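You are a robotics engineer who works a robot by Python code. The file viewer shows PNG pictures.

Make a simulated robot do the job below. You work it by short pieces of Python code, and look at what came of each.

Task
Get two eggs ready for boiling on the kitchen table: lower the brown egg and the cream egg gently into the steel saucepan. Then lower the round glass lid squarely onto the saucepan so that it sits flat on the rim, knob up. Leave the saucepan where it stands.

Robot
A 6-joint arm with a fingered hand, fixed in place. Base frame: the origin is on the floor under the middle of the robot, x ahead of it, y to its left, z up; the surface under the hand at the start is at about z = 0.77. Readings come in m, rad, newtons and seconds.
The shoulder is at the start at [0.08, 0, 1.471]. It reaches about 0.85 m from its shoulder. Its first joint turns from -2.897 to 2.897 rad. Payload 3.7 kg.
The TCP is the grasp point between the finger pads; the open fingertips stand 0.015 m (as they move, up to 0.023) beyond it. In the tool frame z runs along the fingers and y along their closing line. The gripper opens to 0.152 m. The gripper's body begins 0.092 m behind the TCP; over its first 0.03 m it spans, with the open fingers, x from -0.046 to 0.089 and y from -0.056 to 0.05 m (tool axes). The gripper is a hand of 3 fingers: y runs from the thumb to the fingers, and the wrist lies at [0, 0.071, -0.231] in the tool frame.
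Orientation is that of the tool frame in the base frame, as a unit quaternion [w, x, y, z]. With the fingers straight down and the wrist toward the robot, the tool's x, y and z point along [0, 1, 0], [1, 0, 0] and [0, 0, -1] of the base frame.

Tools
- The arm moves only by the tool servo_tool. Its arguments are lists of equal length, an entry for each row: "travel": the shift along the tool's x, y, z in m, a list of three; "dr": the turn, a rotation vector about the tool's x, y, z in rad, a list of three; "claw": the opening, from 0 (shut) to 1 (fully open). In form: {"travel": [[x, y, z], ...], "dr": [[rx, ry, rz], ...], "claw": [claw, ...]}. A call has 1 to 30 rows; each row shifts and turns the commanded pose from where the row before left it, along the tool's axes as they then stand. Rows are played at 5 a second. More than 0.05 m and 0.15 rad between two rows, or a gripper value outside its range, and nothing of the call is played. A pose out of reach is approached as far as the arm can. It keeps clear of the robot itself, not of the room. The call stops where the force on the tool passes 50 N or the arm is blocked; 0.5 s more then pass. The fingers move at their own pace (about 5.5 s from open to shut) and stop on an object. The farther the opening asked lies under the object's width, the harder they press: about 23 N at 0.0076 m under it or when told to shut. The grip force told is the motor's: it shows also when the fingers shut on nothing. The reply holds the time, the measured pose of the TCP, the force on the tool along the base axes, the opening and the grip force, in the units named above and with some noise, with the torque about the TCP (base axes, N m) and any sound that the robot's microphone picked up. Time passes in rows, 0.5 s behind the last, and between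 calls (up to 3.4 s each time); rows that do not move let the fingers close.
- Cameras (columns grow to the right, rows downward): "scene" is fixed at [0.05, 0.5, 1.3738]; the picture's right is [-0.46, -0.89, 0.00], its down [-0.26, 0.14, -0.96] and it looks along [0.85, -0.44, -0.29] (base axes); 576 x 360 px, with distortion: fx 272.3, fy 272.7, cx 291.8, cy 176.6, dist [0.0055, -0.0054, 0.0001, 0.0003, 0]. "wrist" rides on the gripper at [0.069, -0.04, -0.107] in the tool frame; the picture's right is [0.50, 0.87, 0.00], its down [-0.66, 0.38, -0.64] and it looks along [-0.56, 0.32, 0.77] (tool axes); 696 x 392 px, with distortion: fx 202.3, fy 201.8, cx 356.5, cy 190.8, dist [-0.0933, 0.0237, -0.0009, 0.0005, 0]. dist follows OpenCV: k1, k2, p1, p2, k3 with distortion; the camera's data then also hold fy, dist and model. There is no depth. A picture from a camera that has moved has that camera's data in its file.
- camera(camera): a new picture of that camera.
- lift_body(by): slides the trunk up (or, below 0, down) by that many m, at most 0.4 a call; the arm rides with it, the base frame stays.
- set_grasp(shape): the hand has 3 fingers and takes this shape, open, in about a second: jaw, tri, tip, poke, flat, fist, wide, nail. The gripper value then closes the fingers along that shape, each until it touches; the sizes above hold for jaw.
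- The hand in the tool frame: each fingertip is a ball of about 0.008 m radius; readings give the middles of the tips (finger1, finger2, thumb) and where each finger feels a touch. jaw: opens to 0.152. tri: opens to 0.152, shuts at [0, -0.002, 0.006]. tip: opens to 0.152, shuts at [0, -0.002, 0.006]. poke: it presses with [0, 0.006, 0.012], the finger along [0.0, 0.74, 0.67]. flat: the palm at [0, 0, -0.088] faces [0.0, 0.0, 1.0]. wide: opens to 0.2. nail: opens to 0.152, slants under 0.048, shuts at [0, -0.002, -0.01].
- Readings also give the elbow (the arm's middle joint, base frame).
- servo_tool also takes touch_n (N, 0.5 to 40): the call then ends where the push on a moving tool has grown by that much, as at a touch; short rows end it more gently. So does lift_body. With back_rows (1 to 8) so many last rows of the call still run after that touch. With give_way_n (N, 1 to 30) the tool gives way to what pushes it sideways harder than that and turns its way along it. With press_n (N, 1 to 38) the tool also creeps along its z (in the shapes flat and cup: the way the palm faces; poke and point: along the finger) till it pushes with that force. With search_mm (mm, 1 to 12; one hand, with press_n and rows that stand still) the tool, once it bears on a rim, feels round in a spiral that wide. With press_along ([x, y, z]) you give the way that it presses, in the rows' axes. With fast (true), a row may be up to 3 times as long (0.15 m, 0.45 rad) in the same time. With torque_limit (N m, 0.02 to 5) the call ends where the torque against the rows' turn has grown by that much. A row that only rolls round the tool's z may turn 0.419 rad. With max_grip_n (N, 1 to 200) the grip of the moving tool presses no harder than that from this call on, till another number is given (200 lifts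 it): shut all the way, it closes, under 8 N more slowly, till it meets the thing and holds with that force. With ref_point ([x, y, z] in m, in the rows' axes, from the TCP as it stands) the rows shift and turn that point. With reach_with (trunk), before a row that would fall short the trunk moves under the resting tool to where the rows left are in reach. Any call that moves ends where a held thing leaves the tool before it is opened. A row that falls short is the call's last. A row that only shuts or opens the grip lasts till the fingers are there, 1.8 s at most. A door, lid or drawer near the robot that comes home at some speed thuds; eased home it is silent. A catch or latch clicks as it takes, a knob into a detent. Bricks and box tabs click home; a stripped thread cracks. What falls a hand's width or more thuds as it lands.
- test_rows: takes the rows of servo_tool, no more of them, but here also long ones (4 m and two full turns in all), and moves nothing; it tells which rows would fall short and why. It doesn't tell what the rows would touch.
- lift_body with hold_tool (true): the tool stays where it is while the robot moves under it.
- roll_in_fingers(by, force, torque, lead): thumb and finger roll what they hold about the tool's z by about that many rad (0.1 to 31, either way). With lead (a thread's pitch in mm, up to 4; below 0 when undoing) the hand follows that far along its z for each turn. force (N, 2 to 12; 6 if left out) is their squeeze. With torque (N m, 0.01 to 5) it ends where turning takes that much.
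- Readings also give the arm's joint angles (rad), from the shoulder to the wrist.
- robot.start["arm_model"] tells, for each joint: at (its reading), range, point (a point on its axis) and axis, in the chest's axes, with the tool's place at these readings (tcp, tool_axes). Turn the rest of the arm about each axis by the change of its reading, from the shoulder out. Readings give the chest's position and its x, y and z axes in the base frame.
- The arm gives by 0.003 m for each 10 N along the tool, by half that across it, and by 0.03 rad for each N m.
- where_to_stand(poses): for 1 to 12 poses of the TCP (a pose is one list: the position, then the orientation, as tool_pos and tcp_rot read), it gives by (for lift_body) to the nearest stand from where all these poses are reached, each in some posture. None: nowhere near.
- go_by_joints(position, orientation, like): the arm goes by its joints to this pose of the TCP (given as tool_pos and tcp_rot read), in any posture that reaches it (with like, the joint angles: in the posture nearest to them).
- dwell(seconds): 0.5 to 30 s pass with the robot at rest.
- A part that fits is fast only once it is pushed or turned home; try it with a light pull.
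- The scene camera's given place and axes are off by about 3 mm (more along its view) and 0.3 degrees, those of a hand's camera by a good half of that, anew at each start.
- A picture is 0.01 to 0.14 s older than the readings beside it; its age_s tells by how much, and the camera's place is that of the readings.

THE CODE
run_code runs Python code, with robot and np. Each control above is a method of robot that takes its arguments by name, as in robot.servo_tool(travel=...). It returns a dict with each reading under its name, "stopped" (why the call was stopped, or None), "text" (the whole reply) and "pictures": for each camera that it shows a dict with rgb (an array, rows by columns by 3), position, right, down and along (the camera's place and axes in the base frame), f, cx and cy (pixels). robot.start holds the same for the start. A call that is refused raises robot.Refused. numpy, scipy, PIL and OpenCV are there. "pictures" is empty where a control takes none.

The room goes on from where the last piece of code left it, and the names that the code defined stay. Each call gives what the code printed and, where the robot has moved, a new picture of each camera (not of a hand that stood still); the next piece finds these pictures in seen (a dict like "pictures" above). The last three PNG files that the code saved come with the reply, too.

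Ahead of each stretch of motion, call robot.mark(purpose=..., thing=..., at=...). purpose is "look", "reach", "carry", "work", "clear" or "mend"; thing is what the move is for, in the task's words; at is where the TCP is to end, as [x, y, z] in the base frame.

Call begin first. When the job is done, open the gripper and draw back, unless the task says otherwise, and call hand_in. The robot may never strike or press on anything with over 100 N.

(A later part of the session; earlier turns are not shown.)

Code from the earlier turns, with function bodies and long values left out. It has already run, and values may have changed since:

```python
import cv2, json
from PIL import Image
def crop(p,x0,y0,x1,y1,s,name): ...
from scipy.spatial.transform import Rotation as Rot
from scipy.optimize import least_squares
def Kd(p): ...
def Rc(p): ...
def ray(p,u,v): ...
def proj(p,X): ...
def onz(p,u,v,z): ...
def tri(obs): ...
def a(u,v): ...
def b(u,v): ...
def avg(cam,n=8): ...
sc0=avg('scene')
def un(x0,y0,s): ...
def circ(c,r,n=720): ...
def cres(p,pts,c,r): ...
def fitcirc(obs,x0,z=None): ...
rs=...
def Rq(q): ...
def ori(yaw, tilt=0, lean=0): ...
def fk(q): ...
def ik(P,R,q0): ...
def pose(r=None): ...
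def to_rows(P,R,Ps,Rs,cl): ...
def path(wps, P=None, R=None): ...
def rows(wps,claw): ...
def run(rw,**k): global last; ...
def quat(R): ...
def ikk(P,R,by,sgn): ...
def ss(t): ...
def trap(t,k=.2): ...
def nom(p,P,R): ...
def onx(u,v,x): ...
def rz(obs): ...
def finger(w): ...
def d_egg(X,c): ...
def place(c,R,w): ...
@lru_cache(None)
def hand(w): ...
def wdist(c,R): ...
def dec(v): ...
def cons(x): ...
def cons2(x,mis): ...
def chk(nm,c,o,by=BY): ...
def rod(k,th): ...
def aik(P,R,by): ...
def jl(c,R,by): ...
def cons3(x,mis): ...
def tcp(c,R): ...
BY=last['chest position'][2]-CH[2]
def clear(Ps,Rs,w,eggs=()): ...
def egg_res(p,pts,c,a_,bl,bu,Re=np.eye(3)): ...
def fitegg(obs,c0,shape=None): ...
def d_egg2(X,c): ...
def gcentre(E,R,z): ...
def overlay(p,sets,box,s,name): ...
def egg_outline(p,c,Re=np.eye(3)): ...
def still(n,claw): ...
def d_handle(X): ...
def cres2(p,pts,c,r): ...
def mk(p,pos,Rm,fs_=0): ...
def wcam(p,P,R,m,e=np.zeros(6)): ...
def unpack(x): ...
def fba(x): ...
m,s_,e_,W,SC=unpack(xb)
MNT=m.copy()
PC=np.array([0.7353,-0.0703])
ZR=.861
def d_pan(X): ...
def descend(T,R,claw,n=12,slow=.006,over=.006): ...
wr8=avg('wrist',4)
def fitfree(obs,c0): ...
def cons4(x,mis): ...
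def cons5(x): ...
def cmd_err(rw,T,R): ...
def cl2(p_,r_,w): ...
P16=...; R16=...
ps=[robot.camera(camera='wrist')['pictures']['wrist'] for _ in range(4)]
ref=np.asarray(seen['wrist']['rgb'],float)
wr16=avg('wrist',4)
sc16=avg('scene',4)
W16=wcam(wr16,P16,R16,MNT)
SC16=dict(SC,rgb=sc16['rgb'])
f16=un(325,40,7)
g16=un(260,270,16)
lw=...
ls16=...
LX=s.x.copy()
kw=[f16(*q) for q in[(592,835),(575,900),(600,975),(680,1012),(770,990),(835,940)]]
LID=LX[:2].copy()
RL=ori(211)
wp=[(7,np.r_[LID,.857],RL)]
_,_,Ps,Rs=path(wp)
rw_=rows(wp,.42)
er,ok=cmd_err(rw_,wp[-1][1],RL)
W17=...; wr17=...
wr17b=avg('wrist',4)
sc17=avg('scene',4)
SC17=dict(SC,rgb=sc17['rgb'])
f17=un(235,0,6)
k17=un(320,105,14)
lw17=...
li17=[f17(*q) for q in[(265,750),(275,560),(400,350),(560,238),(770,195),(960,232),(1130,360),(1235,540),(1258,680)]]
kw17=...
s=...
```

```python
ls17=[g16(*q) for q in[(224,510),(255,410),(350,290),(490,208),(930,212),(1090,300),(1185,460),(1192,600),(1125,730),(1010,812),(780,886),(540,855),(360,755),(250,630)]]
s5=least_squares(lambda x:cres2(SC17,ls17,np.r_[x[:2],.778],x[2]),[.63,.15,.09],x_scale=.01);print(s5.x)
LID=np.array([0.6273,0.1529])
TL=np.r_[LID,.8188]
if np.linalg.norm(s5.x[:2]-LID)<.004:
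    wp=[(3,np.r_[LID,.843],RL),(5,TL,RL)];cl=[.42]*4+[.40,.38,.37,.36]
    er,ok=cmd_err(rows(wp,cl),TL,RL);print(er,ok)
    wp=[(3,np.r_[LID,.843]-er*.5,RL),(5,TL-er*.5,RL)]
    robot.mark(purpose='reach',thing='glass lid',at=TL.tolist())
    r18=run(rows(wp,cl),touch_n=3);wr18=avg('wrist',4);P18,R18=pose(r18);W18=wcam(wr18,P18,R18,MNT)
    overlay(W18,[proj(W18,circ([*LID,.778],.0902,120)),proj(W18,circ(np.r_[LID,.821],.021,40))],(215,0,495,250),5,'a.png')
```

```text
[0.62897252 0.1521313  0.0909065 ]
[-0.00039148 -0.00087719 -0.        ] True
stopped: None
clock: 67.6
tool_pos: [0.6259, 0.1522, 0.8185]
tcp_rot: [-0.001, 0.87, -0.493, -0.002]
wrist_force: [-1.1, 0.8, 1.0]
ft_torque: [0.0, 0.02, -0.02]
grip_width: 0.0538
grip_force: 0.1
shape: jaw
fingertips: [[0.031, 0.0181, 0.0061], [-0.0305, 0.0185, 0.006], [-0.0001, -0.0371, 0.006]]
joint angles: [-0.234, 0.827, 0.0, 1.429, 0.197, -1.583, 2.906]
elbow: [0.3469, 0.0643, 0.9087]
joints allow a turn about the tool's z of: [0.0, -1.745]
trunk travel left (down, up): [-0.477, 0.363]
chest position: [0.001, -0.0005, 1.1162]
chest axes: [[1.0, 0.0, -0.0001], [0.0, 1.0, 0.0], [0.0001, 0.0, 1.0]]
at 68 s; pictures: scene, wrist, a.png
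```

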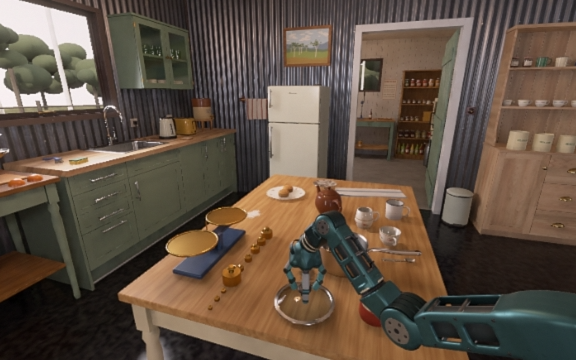

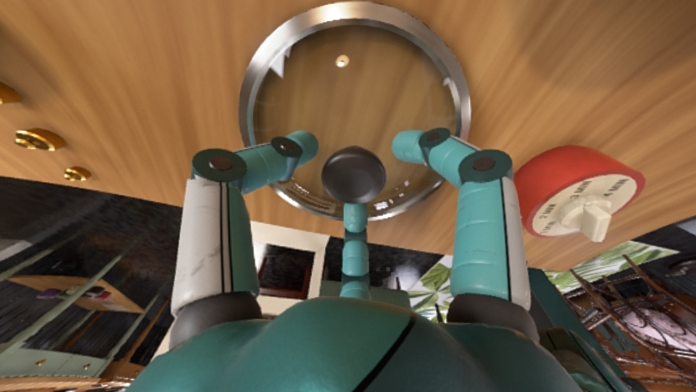

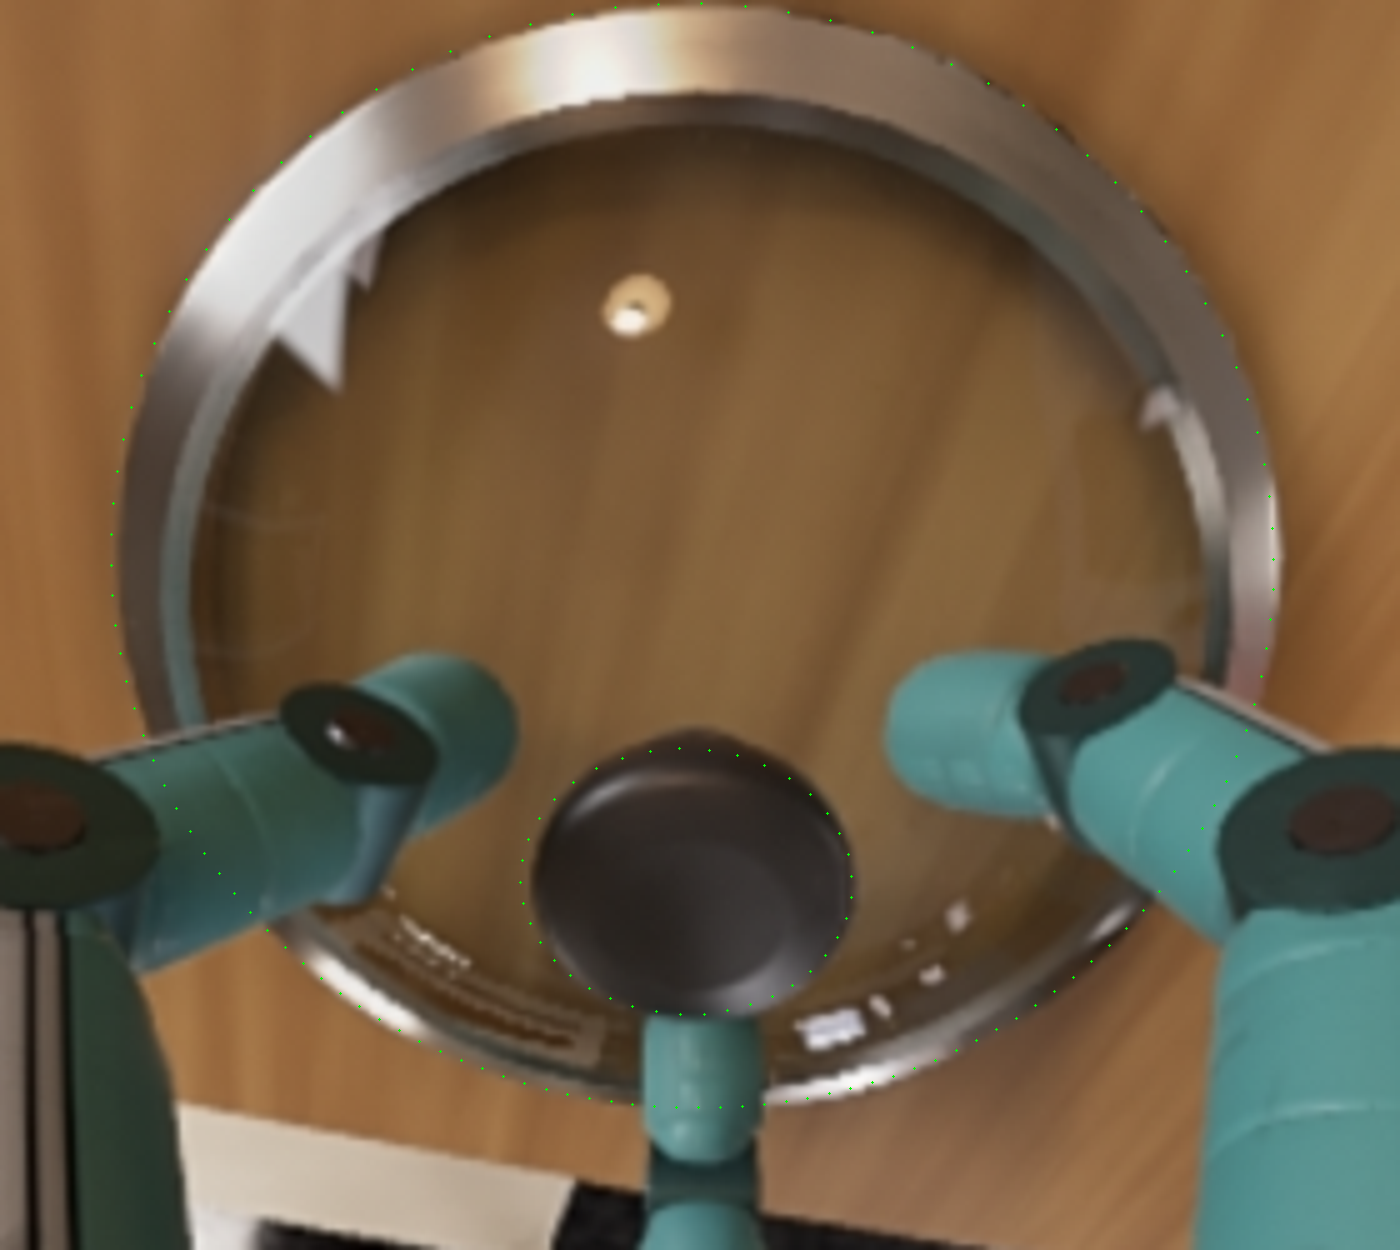

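```python
r19=run(still(2,0.04),max_grip_n=12)
wr19=avg('wrist',4);P19,R19=pose(r19);W19=wcam(wr19,P19,R19,MNT)
overlay(W19,[proj(W19,circ([*LID,.778],.0902,120)),proj(W19,circ(np.r_[LID,.821],.021,40))],(215,0,495,250),5,'a.png')
```

```text
stopped: None
clock: 68.8
tool_pos: [0.626, 0.1523, 0.8181]
tcp_rot: [0.001, 0.87, -0.492, -0.002]
wrist_force: [0.6, 1.8, -0.3]
mean force: [0.16, -0.03, 0.53]
ft_torque: [-0.04, 0.04, -0.01]
grip_width: 0.0284
grip_force: 11.7
shape: jaw
fingertips: [[0.0201, 0.0112, 0.0059], [-0.0186, 0.0105, 0.0065], [-0.0005, -0.0226, 0.0062]]
touch: [[0.0179, 0.0096, 0.0069], [-0.0172, 0.0093, 0.0077], [0.0001, -0.0184, 0.0012]]
joint angles: [-0.234, 0.827, 0.0, 1.428, 0.195, -1.583, 2.906]
elbow: [0.35, 0.0631, 0.9111]
joints allow a turn about the tool's z of: [0.0, -1.745]
trunk travel left (down, up): [-0.477, 0.363]
chest position: [0.0011, -0.0004, 1.1161]
chest axes: [[1.0, 0.0, -0.0001], [0.0, 1.0, -0.0001], [0.0001, 0.0001, 1.0]]
at 69 s; pictures: scene, wrist, a.png
```

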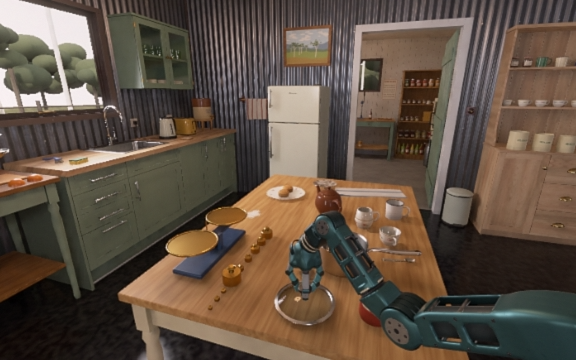

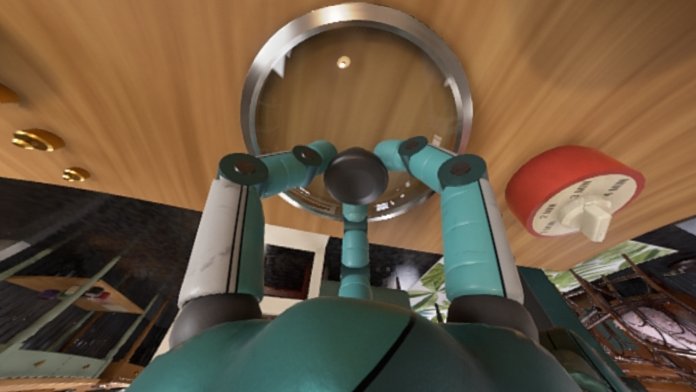

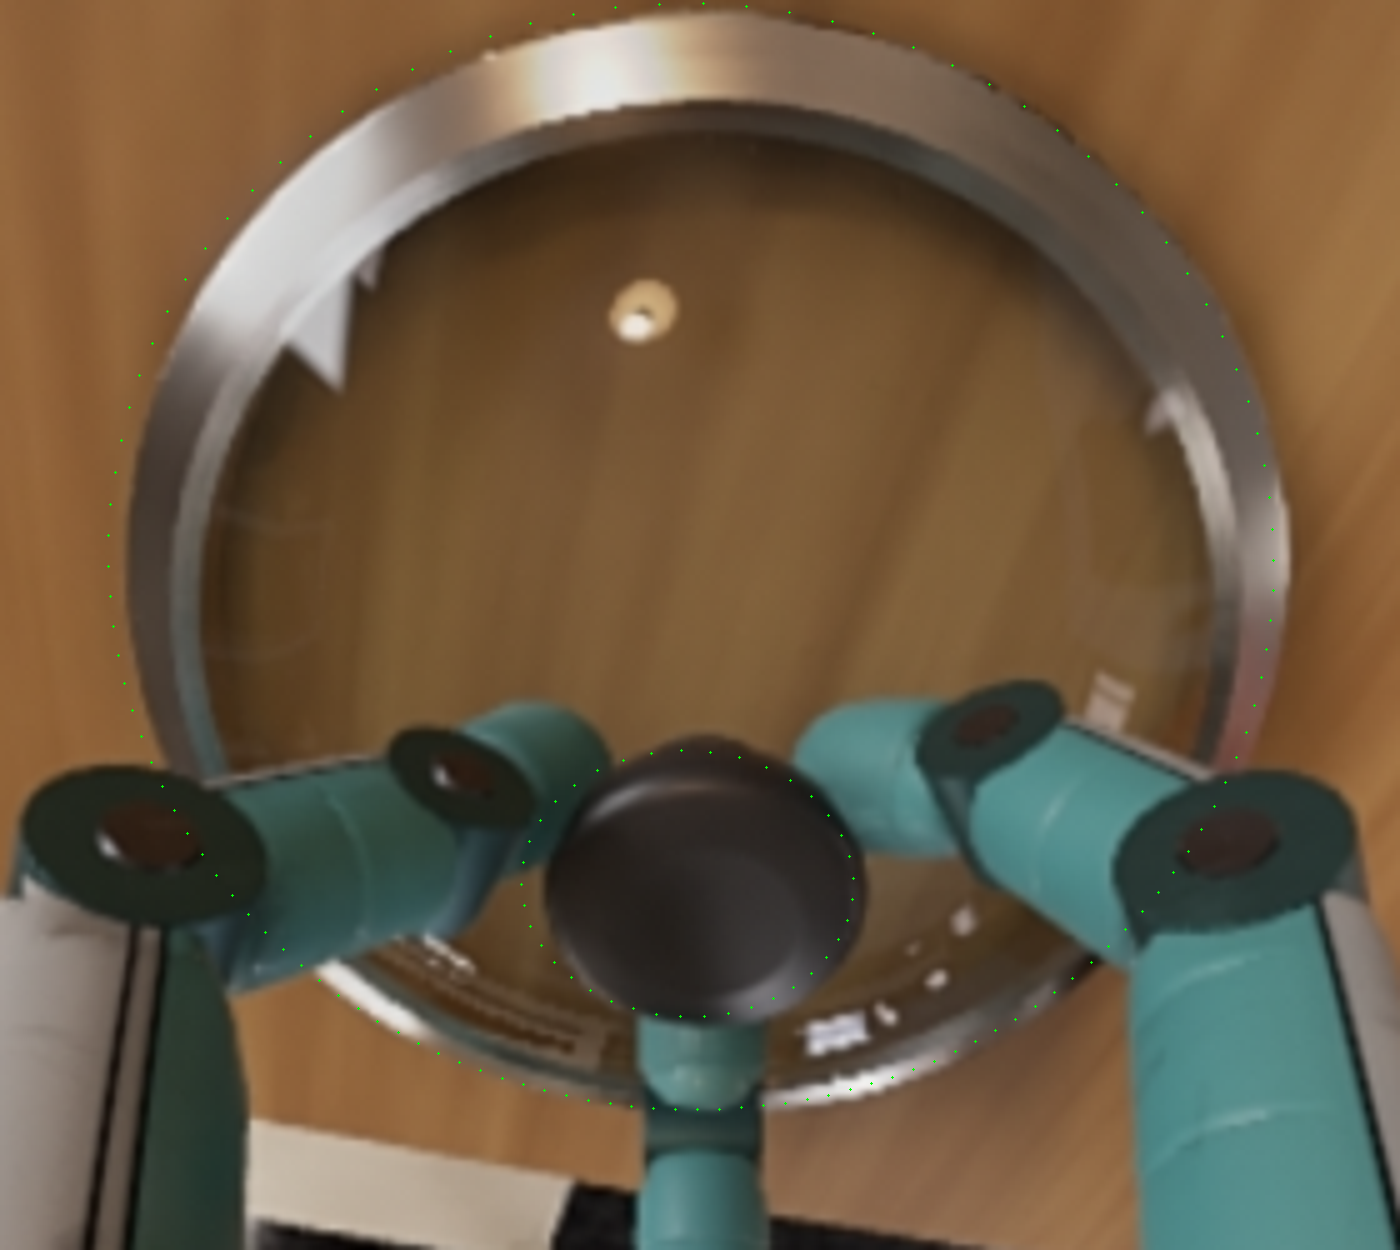

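```python
RF=ori(190)
wp=[(3,P19+[0,0,.025],R19),(5,P19+[.008,-.018,.108],ori(210)),(12,np.r_[PC,.94],RF)]
_,_,Ps,Rs=path(wp)
for p_,r_ in zip(Ps,Rs):
    q,d=aik(p_,r_,BY);print(p_.round(3),'gap to pan %.3f'%(np.linalg.norm(p_[:2]-PC)-.181),'lid bottom %.3f'%(p_[2]-.05),q[3:].round(2),round(d,3))
rw_=rows(wp,.04);er,ok=cmd_err(rw_,wp[-1][1],RF);print(er,ok)
if ok:
    robot.mark(purpose='carry',thing='glass lid',at=[*PC,.903])
    r20=run(rw_);wr20=avg('wrist',4);sc20=avg('scene',4);P20,R20=pose(r20);W20=wcam(wr20,P20,R20,MNT)
    overlay(W20,[proj(W20,circ([*PC,ZR],.09,120)),proj(W20,circ([*PC,.7728],.0832,120))],(215,0,495,250),5,'a.png')
    crop(sc20,295,180,425,290,10,'b.png')
```

```text
[0.626 0.152 0.822] gap to pan 0.067 lid bottom 0.772 [ 1.43  0.2  -1.6   2.91] 0.504
[0.626 0.152 0.832] gap to pan 0.067 lid bottom 0.782 [ 1.44  0.2  -1.62  2.91] 0.502
[0.626 0.152 0.843] gap to pan 0.067 lid bottom 0.793 [ 1.45  0.2  -1.64  2.92] 0.501
[0.626 0.151 0.858] gap to pan 0.066 lid bottom 0.808 [ 1.45  0.2  -1.68  2.92] 0.5
[0.628 0.149 0.879] gap to pan 0.063 lid bottom 0.829 [ 1.45  0.2  -1.72  2.93] 0.5
[0.629 0.145 0.9  ] gap to pan 0.059 lid bottom 0.850 [ 1.45  0.21 -1.76  2.93] 0.501
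[0.632 0.14  0.918] gap to pan 0.053 lid bottom 0.868 [ 1.44  0.21 -1.78  2.94] 0.502
[0.634 0.134 0.926] gap to pan 0.047 lid bottom 0.876 [ 1.43  0.21 -1.79  2.94] 0.504
[0.638 0.126 0.928] gap to pan 0.038 lid bottom 0.878 [ 1.42  0.22 -1.79  2.93] 0.506
[0.645 0.112 0.931] gap to pan 0.022 lid bottom 0.881 [ 1.39  0.22 -1.78  2.93] 0.51
[0.654 0.093 0.932] gap to pan 0.002 lid bottom 0.882 [ 1.36  0.22 -1.76  2.92] 0.516
[0.665 0.072 0.934] gap to pan -0.023 lid bottom 0.884 [ 1.31  0.22 -1.74  2.91] 0.524
[0.676 0.048 0.936] gap to pan -0.049 lid bottom 0.886 [ 1.24  0.22 -1.7   2.9 ] 0.533
[0.688 0.024 0.937] gap to pan -0.076 lid bottom 0.887 [ 1.17  0.22 -1.66  2.9 ] 0.544
[0.7   0.    0.938] gap to pan -0.102 lid bottom 0.888 [ 1.08  0.21 -1.61  2.89] 0.555
[ 0.711 -0.022  0.939] gap to pan -0.127 lid bottom 0.889 [ 0.98  0.21 -1.55  2.88] 0.567
[ 0.721 -0.041  0.939] gap to pan -0.149 lid bottom 0.889 [ 0.87  0.21 -1.49  2.87] 0.577
[ 0.728 -0.057  0.94 ] gap to pan -0.166 lid bottom 0.890 [ 0.77  0.21 -1.43  2.86] 0.586
[ 0.733 -0.067  0.94 ] gap to pan -0.177 lid bottom 0.890 [ 0.69  0.21 -1.39  2.86] 0.592
[ 0.735 -0.07   0.94 ] gap to pan -0.181 lid bottom 0.890 [ 0.66  0.2  -1.37  2.85] 0.594
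[0.00101334 0.00024284 0.0022    ] True
stopped: None
clock: 73.3
tool_pos: [0.7361, -0.0705, 0.9424]
tcp_rot: [0.001, 0.767, -0.642, 0.001]
wrist_force: [-0.6, 0.1, -3.5]
ft_torque: [-0.01, 0.03, -0.01]
grip_width: 0.0285
grip_force: 12.0
shape: jaw
fingertips: [[0.0201, 0.0112, 0.0059], [-0.0186, 0.0105, 0.0065], [-0.0001, -0.0227, 0.0061]]
touch: [[0.0182, 0.0097, 0.0069], [-0.0167, 0.0093, 0.006], [-0.0002, -0.0188, 0.0015]]
joint angles: [0.14, 1.384, 0.0, 0.644, 0.204, -1.36, 2.852]
elbow: [0.4192, -0.0476, 1.085]
joints allow a turn about the tool's z of: [0.0, -0.349]
trunk travel left (down, up): [-0.477, 0.363]
chest position: [0.0014, -0.0005, 1.1162]
chest axes: [[1.0, 0.0, -0.0005], [0.0, 1.0, 0.0], [0.0005, 0.0, 1.0]]
at 73 s; pictures: scene, wrist, a.png, b.png
```

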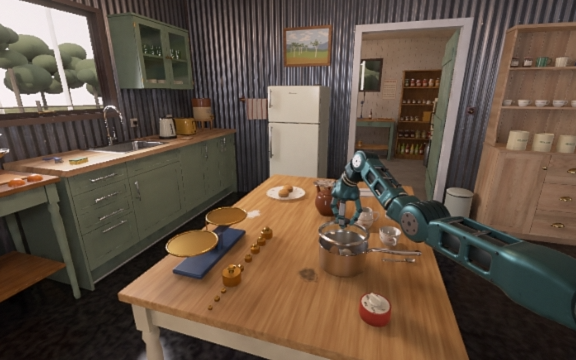

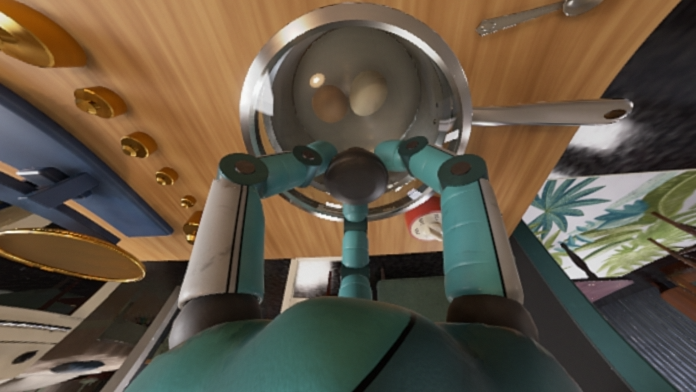

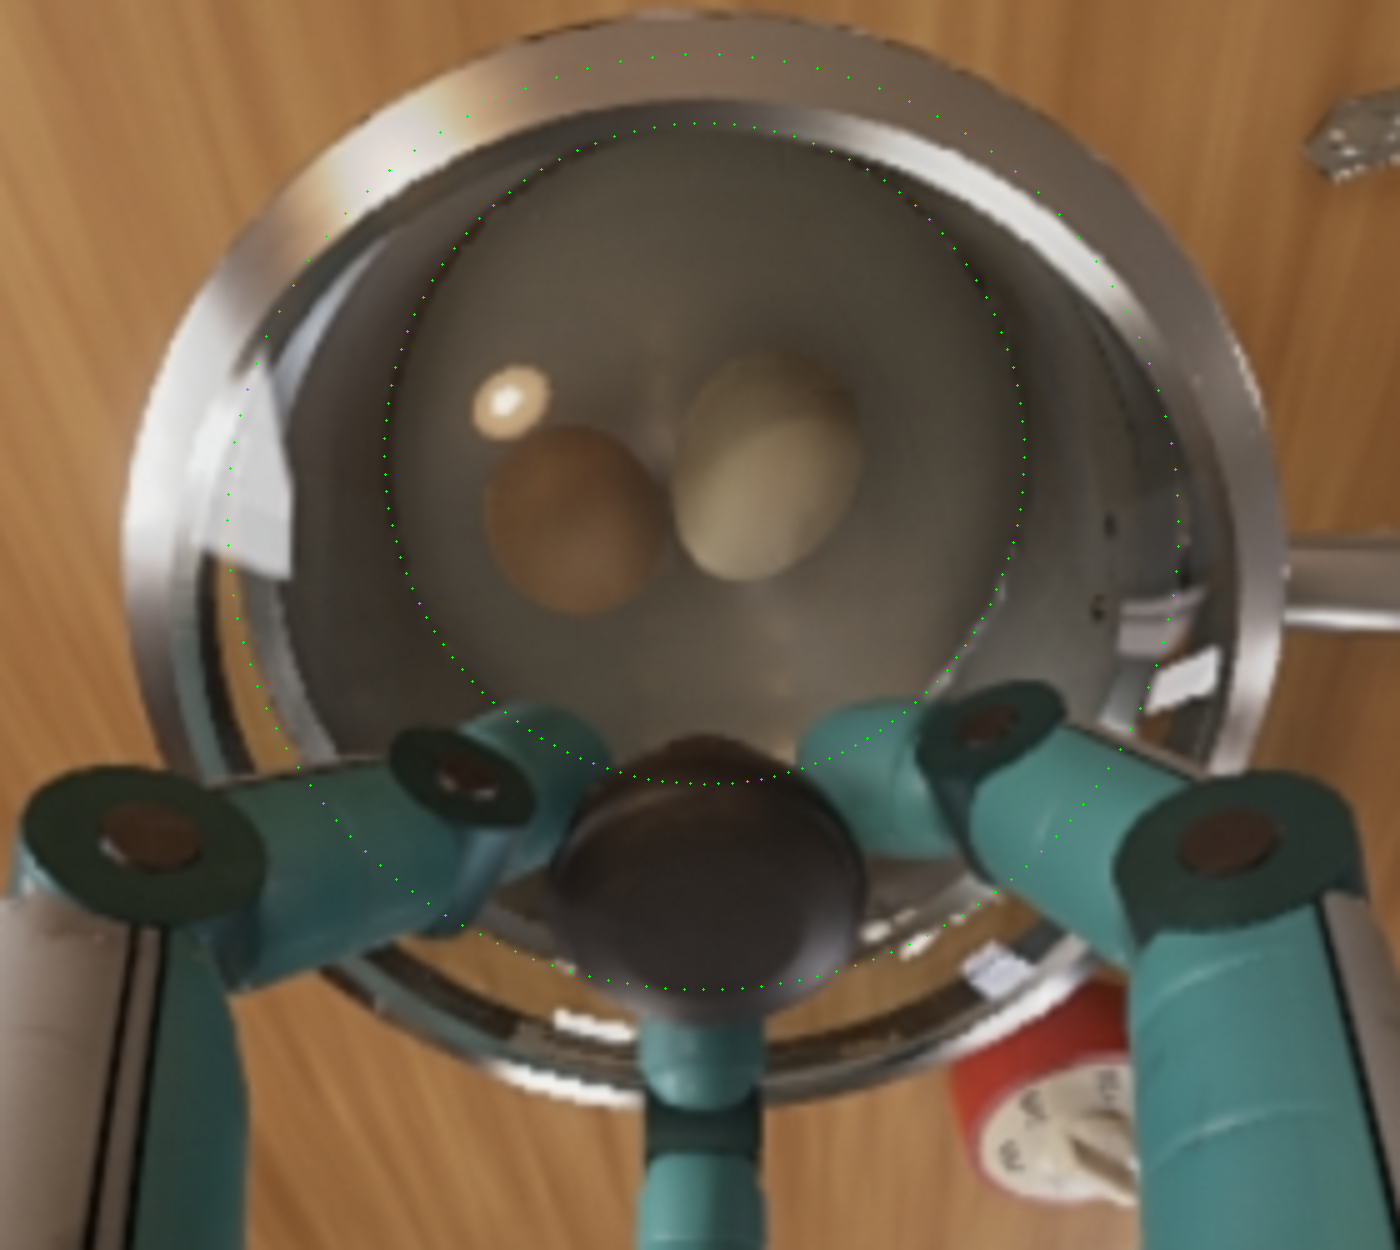

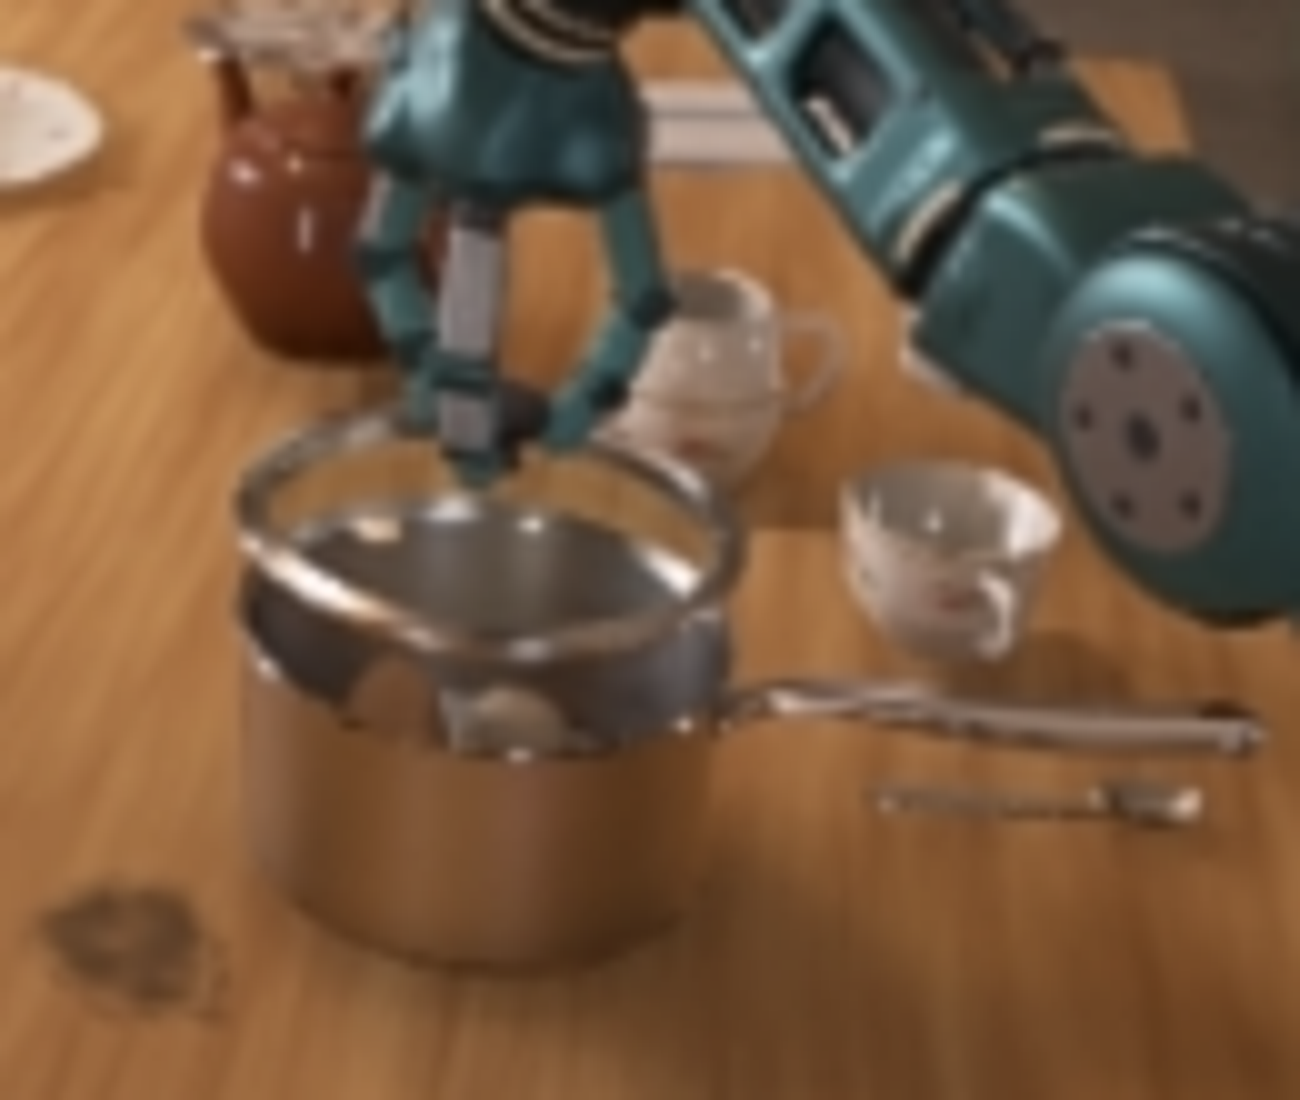

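```python
f20=un(215,0,5)
lw20=[f20(*q) for q in[(158,760),(122,570),(150,400),(235,250),(370,115),(530,35),(690,8),(880,35),(1060,130),(1190,260),(1265,420),(1287,570),(1265,730),(1110,975),(960,1065),(790,1107),(600,1105),(450,1060),(330,985)]]
fl20=[f20(*q) for q in[(560,155),(470,225),(410,340),(392,480),(425,610),(490,700),(945,685),(1003,590),(1022,430),(980,280),(890,180)]]
pr20=[f20(*q) for q in[(238,590),(262,690),(300,755),(480,925),(560,965),(900,955),(975,905)]]
def ringres(p,pts,c,r,Rl):
    q=mk(p,Rl.T@(p['position']-c),Rc(p)@Rl);return cres2(q,pts,np.zeros(3),r)
s=least_squares(lambda x:ringres(W20,lw20,x[:3],.090,Rot.from_rotvec([x[3],x[4],0]).as_matrix()),[*PC,.9,0,0],x_scale=.01);print('lid',s.x.round(4),np.std(s.fun));LC=s.x
s=least_squares(lambda x:ringres(W17,lw17,x[:3],.090,Rot.from_rotvec([x[3],x[4],0]).as_matrix()),[*LID,.78,0,0],x_scale=.01);print('lid on table',s.x.round(4),np.std(s.fun))
s=least_squares(lambda x:np.r_[cres2(W20,fl20,np.r_[x,.7728],.0832),cres2(W20,pr20,np.r_[x,ZR],.09)],PC,x_scale=.01);print('pan',s.x.round(4),np.std(s.fun));PC20=s.x
g20=un(295,180,10);ls20=[g20(*q) for q in[(236,500),(270,450),(350,408),(640,445),(715,490),(745,550),(715,612),(630,652),(520,665),(400,645),(300,598),(245,545)]]
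s=least_squares(lambda x:cres2(SC,ls20,np.r_[x[:2],LC[2]],x[2]),[*PC,.09],x_scale=.01);print('scene lid',s.x.round(4))
s=least_squares(lambda x:cres2(SC,rs,np.r_[x[:2],ZR],x[2]),[*PC,.09],x_scale=.01);print('scene pan',s.x.round(4))
```

```text
lid [ 0.7358 -0.0715  0.9034 -0.0036  0.0104] 0.6082665637555517
lid on table [ 0.6275  0.1531  0.778  -0.0081  0.0139] 0.5539307650732694
pan [ 0.7347 -0.0713] 0.731574758427854
scene lid [ 0.7298 -0.0657  0.0901]
scene pan [ 0.7344 -0.0704  0.0892]
at 73 s; pictures: none, as the robot has not moved
```

```python
T=np.r_[P20[:2]+[-.0007,0],.903]
rw_=descend(T,R20,.04,n=6,slow=.008,over=.008);er,ok=cmd_err(rw_,T-[0,0,.008],R20);print(er,ok)
robot.mark(purpose='carry',thing='glass lid',at=T.tolist())
r21=run(rw_,touch_n=3.5);wr21=avg('wrist',4);sc21=avg('scene',4);P21,R21=pose(r21);W21=wcam(wr21,P21,R21,MNT)
overlay(W21,[proj(W21,circ([*PC,ZR],.09,120)),proj(W21,circ([*PC,.7728],.0832,120))],(215,0,495,250),5,'a.png')
crop(sc21,295,180,425,290,10,'b.png')
```

```text
[-0.00047849  0.00058473 -0.00083459] True
stopped: stopped in row 14: the force on the tool changed by as much as was asked; the commanded pose now lies on the row's line, as far along as the tool got
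clock: 76.9
tool_pos: [0.7359, -0.0702, 0.9043]
tcp_rot: [0.002, 0.767, -0.642, 0.001]
wrist_force: [-0.1, 0.7, -2.6]
ft_torque: [-0.02, 0.05, -0.02]
grip_width: 0.0292
grip_force: 12.1
shape: jaw
fingertips: [[0.0201, 0.0112, 0.0059], [-0.0186, 0.0105, 0.0065], [-0.0001, -0.0227, 0.0061]]
touch: [[0.0171, 0.0103, 0.0067], [-0.0172, 0.0094, 0.0075], [0.0006, -0.0189, 0.001]]
joint angles: [0.138, 1.304, 0.0, 0.691, 0.204, -1.326, 2.845]
elbow: [0.4139, -0.0469, 1.0614]
joints allow a turn about the tool's z of: [0.0, -0.349]
trunk travel left (down, up): [-0.477, 0.363]
chest position: [0.0013, -0.0005, 1.1161]
chest axes: [[1.0, 0.0, -0.0004], [0.0, 1.0, 0.0], [0.0004, 0.0, 1.0]]
stopped in row 14: the force on the tool changed by as much as was asked; the commanded pose now lies on the row's line, as far along as the tool got
at 77 s; pictures: scene, wrist, a.png, b.png
```

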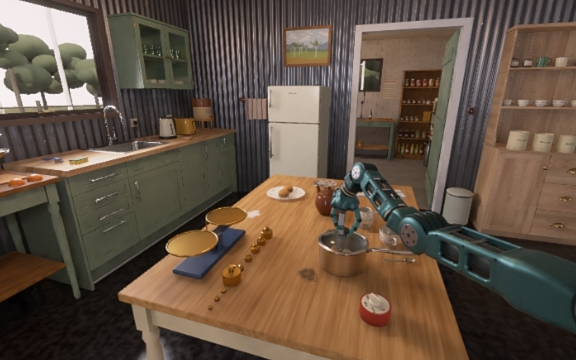

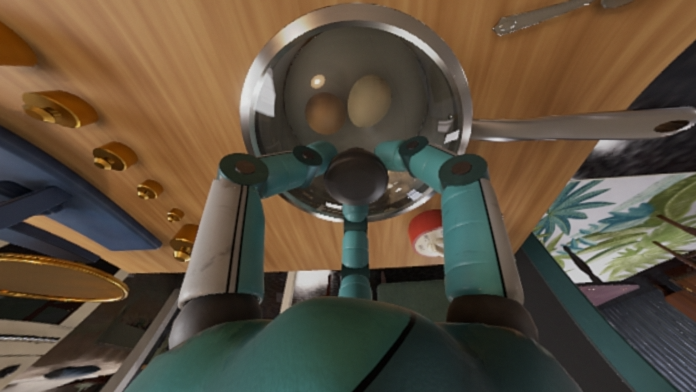

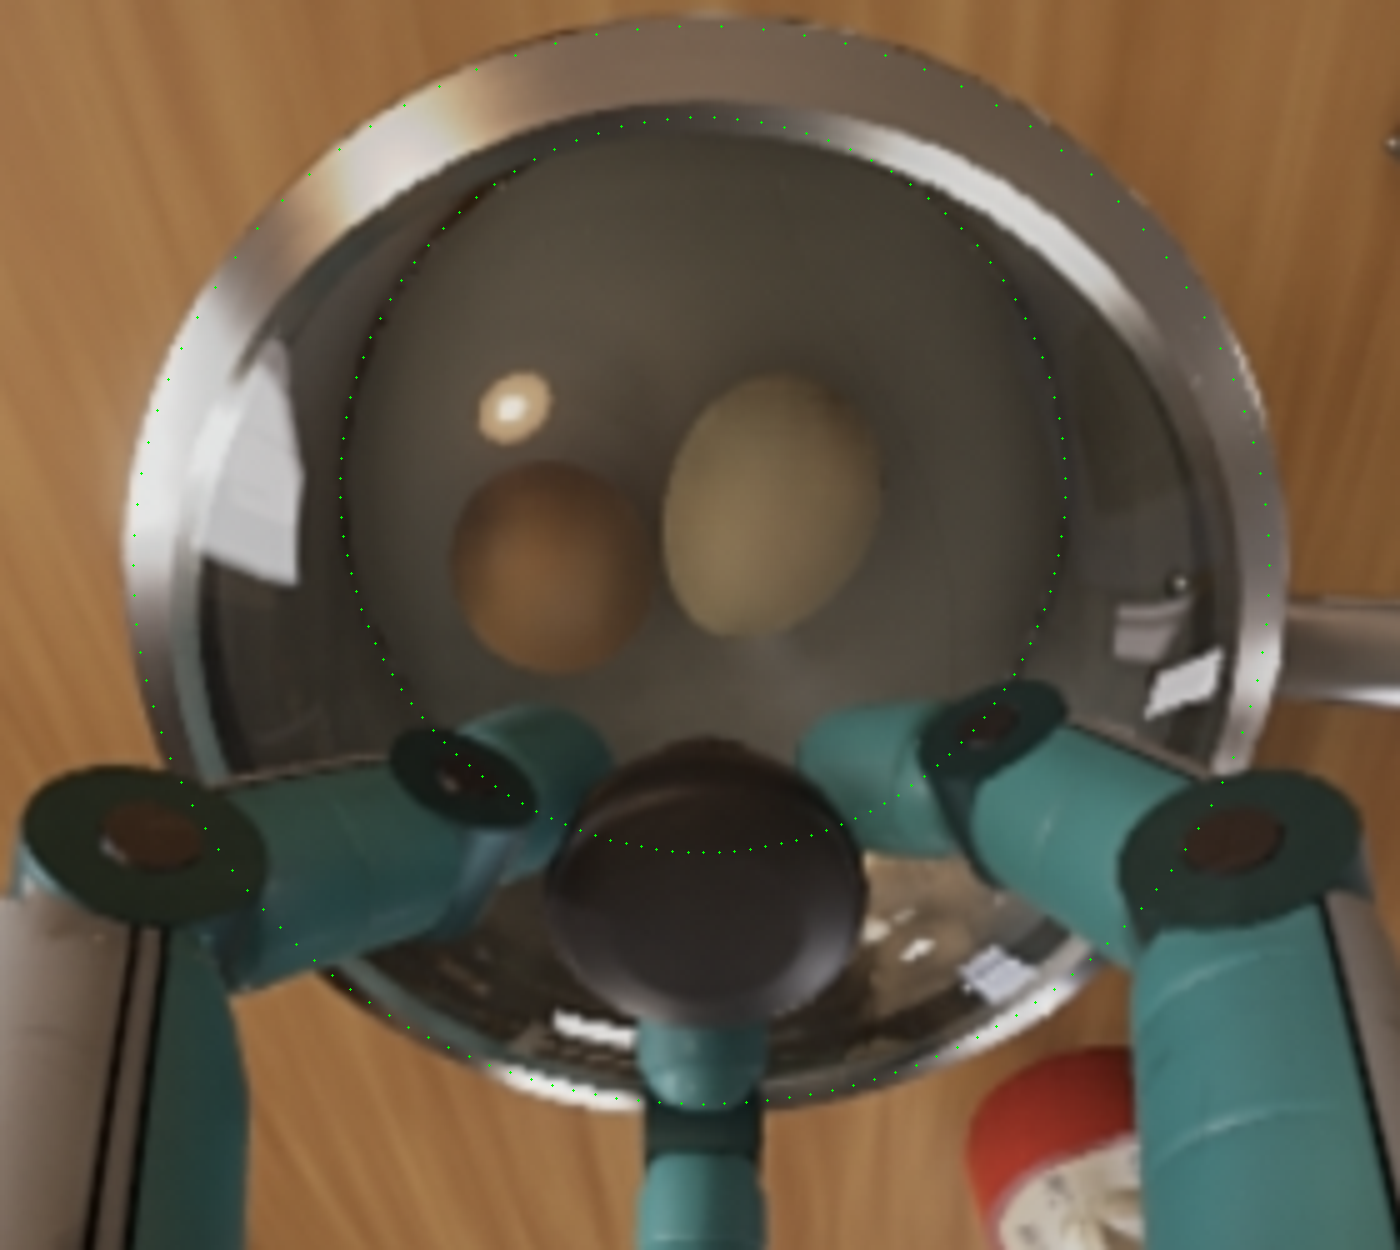

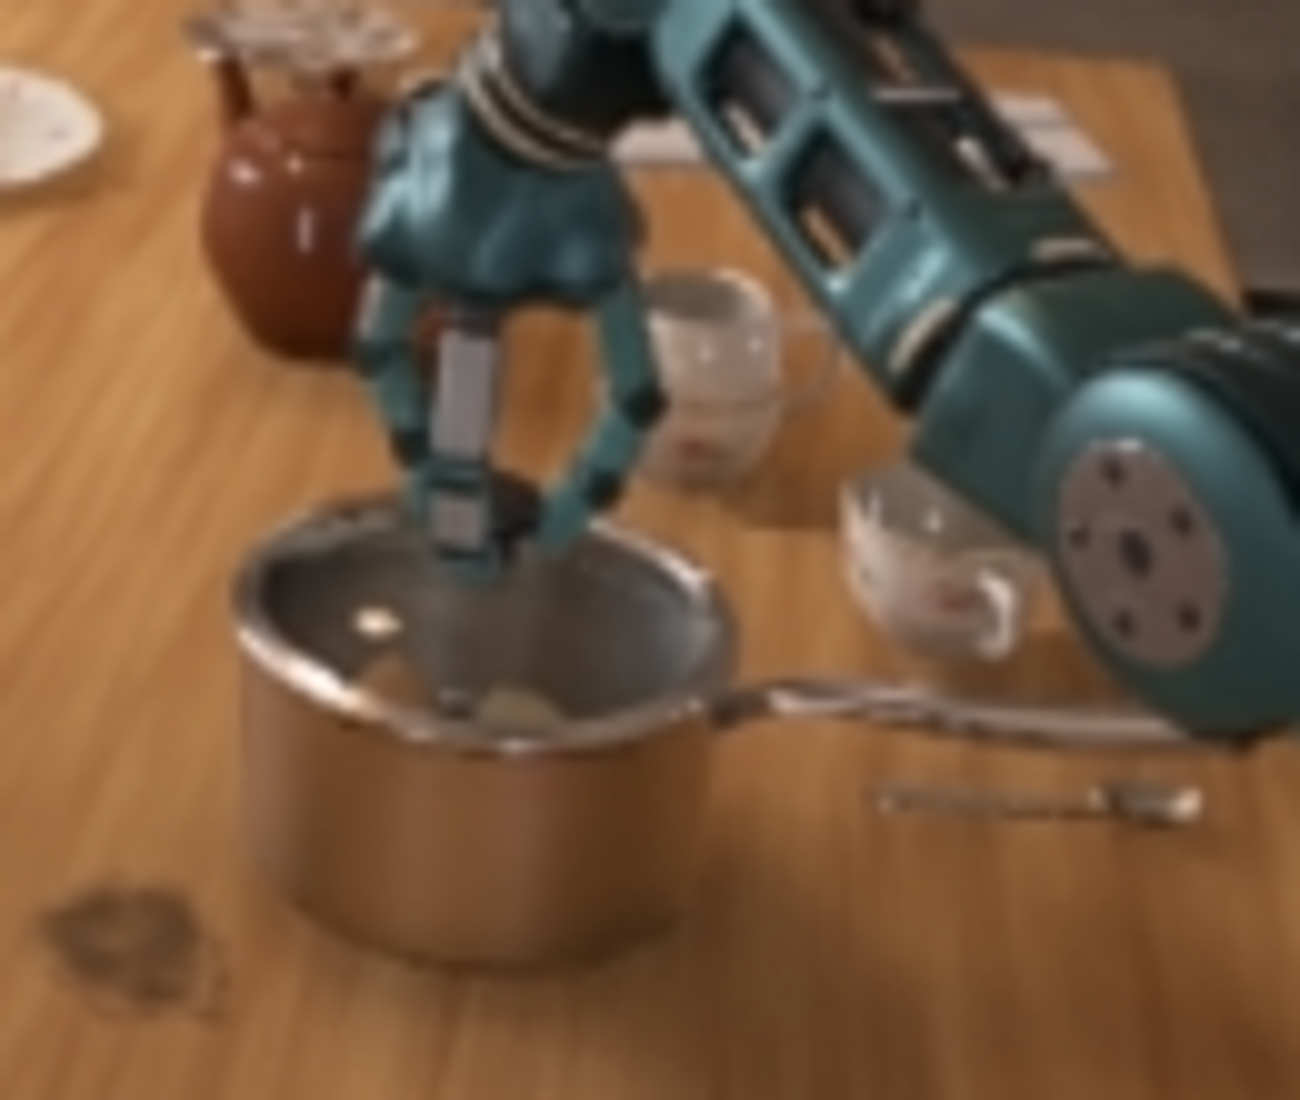

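```python
END=np.array([0.665,-0.085,1.02])
robot.mark(purpose='clear',thing='glass lid',at=END.tolist())
r22=run(dict(travel=[[0,0,.0008],[0,0,0],[0,0,0]],dr=[[0,0,0]]*3,claw=[.04,.04,.42]))
P22,R22=pose(r22)
wp=[(4,P22+[0,0,.04],R22),(8,END,R22)]
rw_=rows(wp,.6);er,ok=cmd_err(rw_,END,R22);print(ok)
if ok and r22['grip_width']>.055 and 'touch' not in r22['text']:
    r23=run(rw_);wr23=avg('wrist',4);sc23=avg('scene',4);P23,R23=pose(r23);W23=wcam(wr23,P23,R23,MNT)
    overlay(W23,[proj(W23,circ([*PC,.864],.0905,120)),proj(W23,circ([*PC,.907],.021,30))],(225,0,405,170),7,'a.png')
    crop(sc23,305,215,425,290,12,'b.png')
    Image.fromarray(np.vstack([sc0['rgb'][170:340,150:460],sc23['rgb'][170:340,150:460]]).astype(np.uint8)).resize((310*4,340*4),Image.BICUBIC).save('c.png')
```

```text
stopped: None
clock: 78.7
tool_pos: [0.7354, -0.0694, 0.9026]
tcp_rot: [0.002, 0.767, -0.642, 0.002]
wrist_force: [-0.2, 0.4, -0.5]
mean force: [0.41, 0.07, 0.64]
ft_torque: [0.0, -0.02, 0.04]
grip_width: 0.0646
grip_force: 0.0
shape: jaw
fingertips: [[0.0346, 0.0203, 0.0066], [-0.0359, 0.0206, 0.006], [-0.0002, -0.0388, 0.006]]
joint angles: [0.14, 1.302, 0.0, 0.688, 0.206, -1.321, 2.843]
elbow: [0.4139, -0.0469, 1.0614]
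joints allow a turn about the tool's z of: [0.0, -0.349]
trunk travel left (down, up): [-0.477, 0.363]
chest position: [0.001, -0.0005, 1.1162]
chest axes: [[1.0, 0.0, 0.0], [0.0, 1.0, 0.0], [0.0, 0.0, 1.0]]
True
stopped: None
clock: 81.4
tool_pos: [0.6653, -0.0836, 1.0217]
tcp_rot: [0.001, 0.767, -0.642, 0.002]
wrist_force: [0.7, 0.2, 0.1]
ft_torque: [0.02, -0.03, -0.03]
grip_width: 0.0907
grip_force: 0.0
shape: jaw
fingertips: [[0.047, 0.0267, 0.006], [-0.0472, 0.0268, 0.006], [0.0001, -0.0536, 0.0059]]
joint angles: [0.187, 1.316, 0.0, 1.183, 0.236, -1.826, 2.918]
elbow: [0.4109, -0.06, 1.0624]
joints allow a turn about the tool's z of: [0.0, -1.047]
trunk travel left (down, up): [-0.477, 0.363]
chest position: [0.0009, -0.0005, 1.1162]
chest axes: [[1.0, 0.0, 0.0], [0.0, 1.0, 0.0], [0.0, 0.0, 1.0]]
at 81 s; pictures: scene, wrist, a.png, b.png, c.png
```

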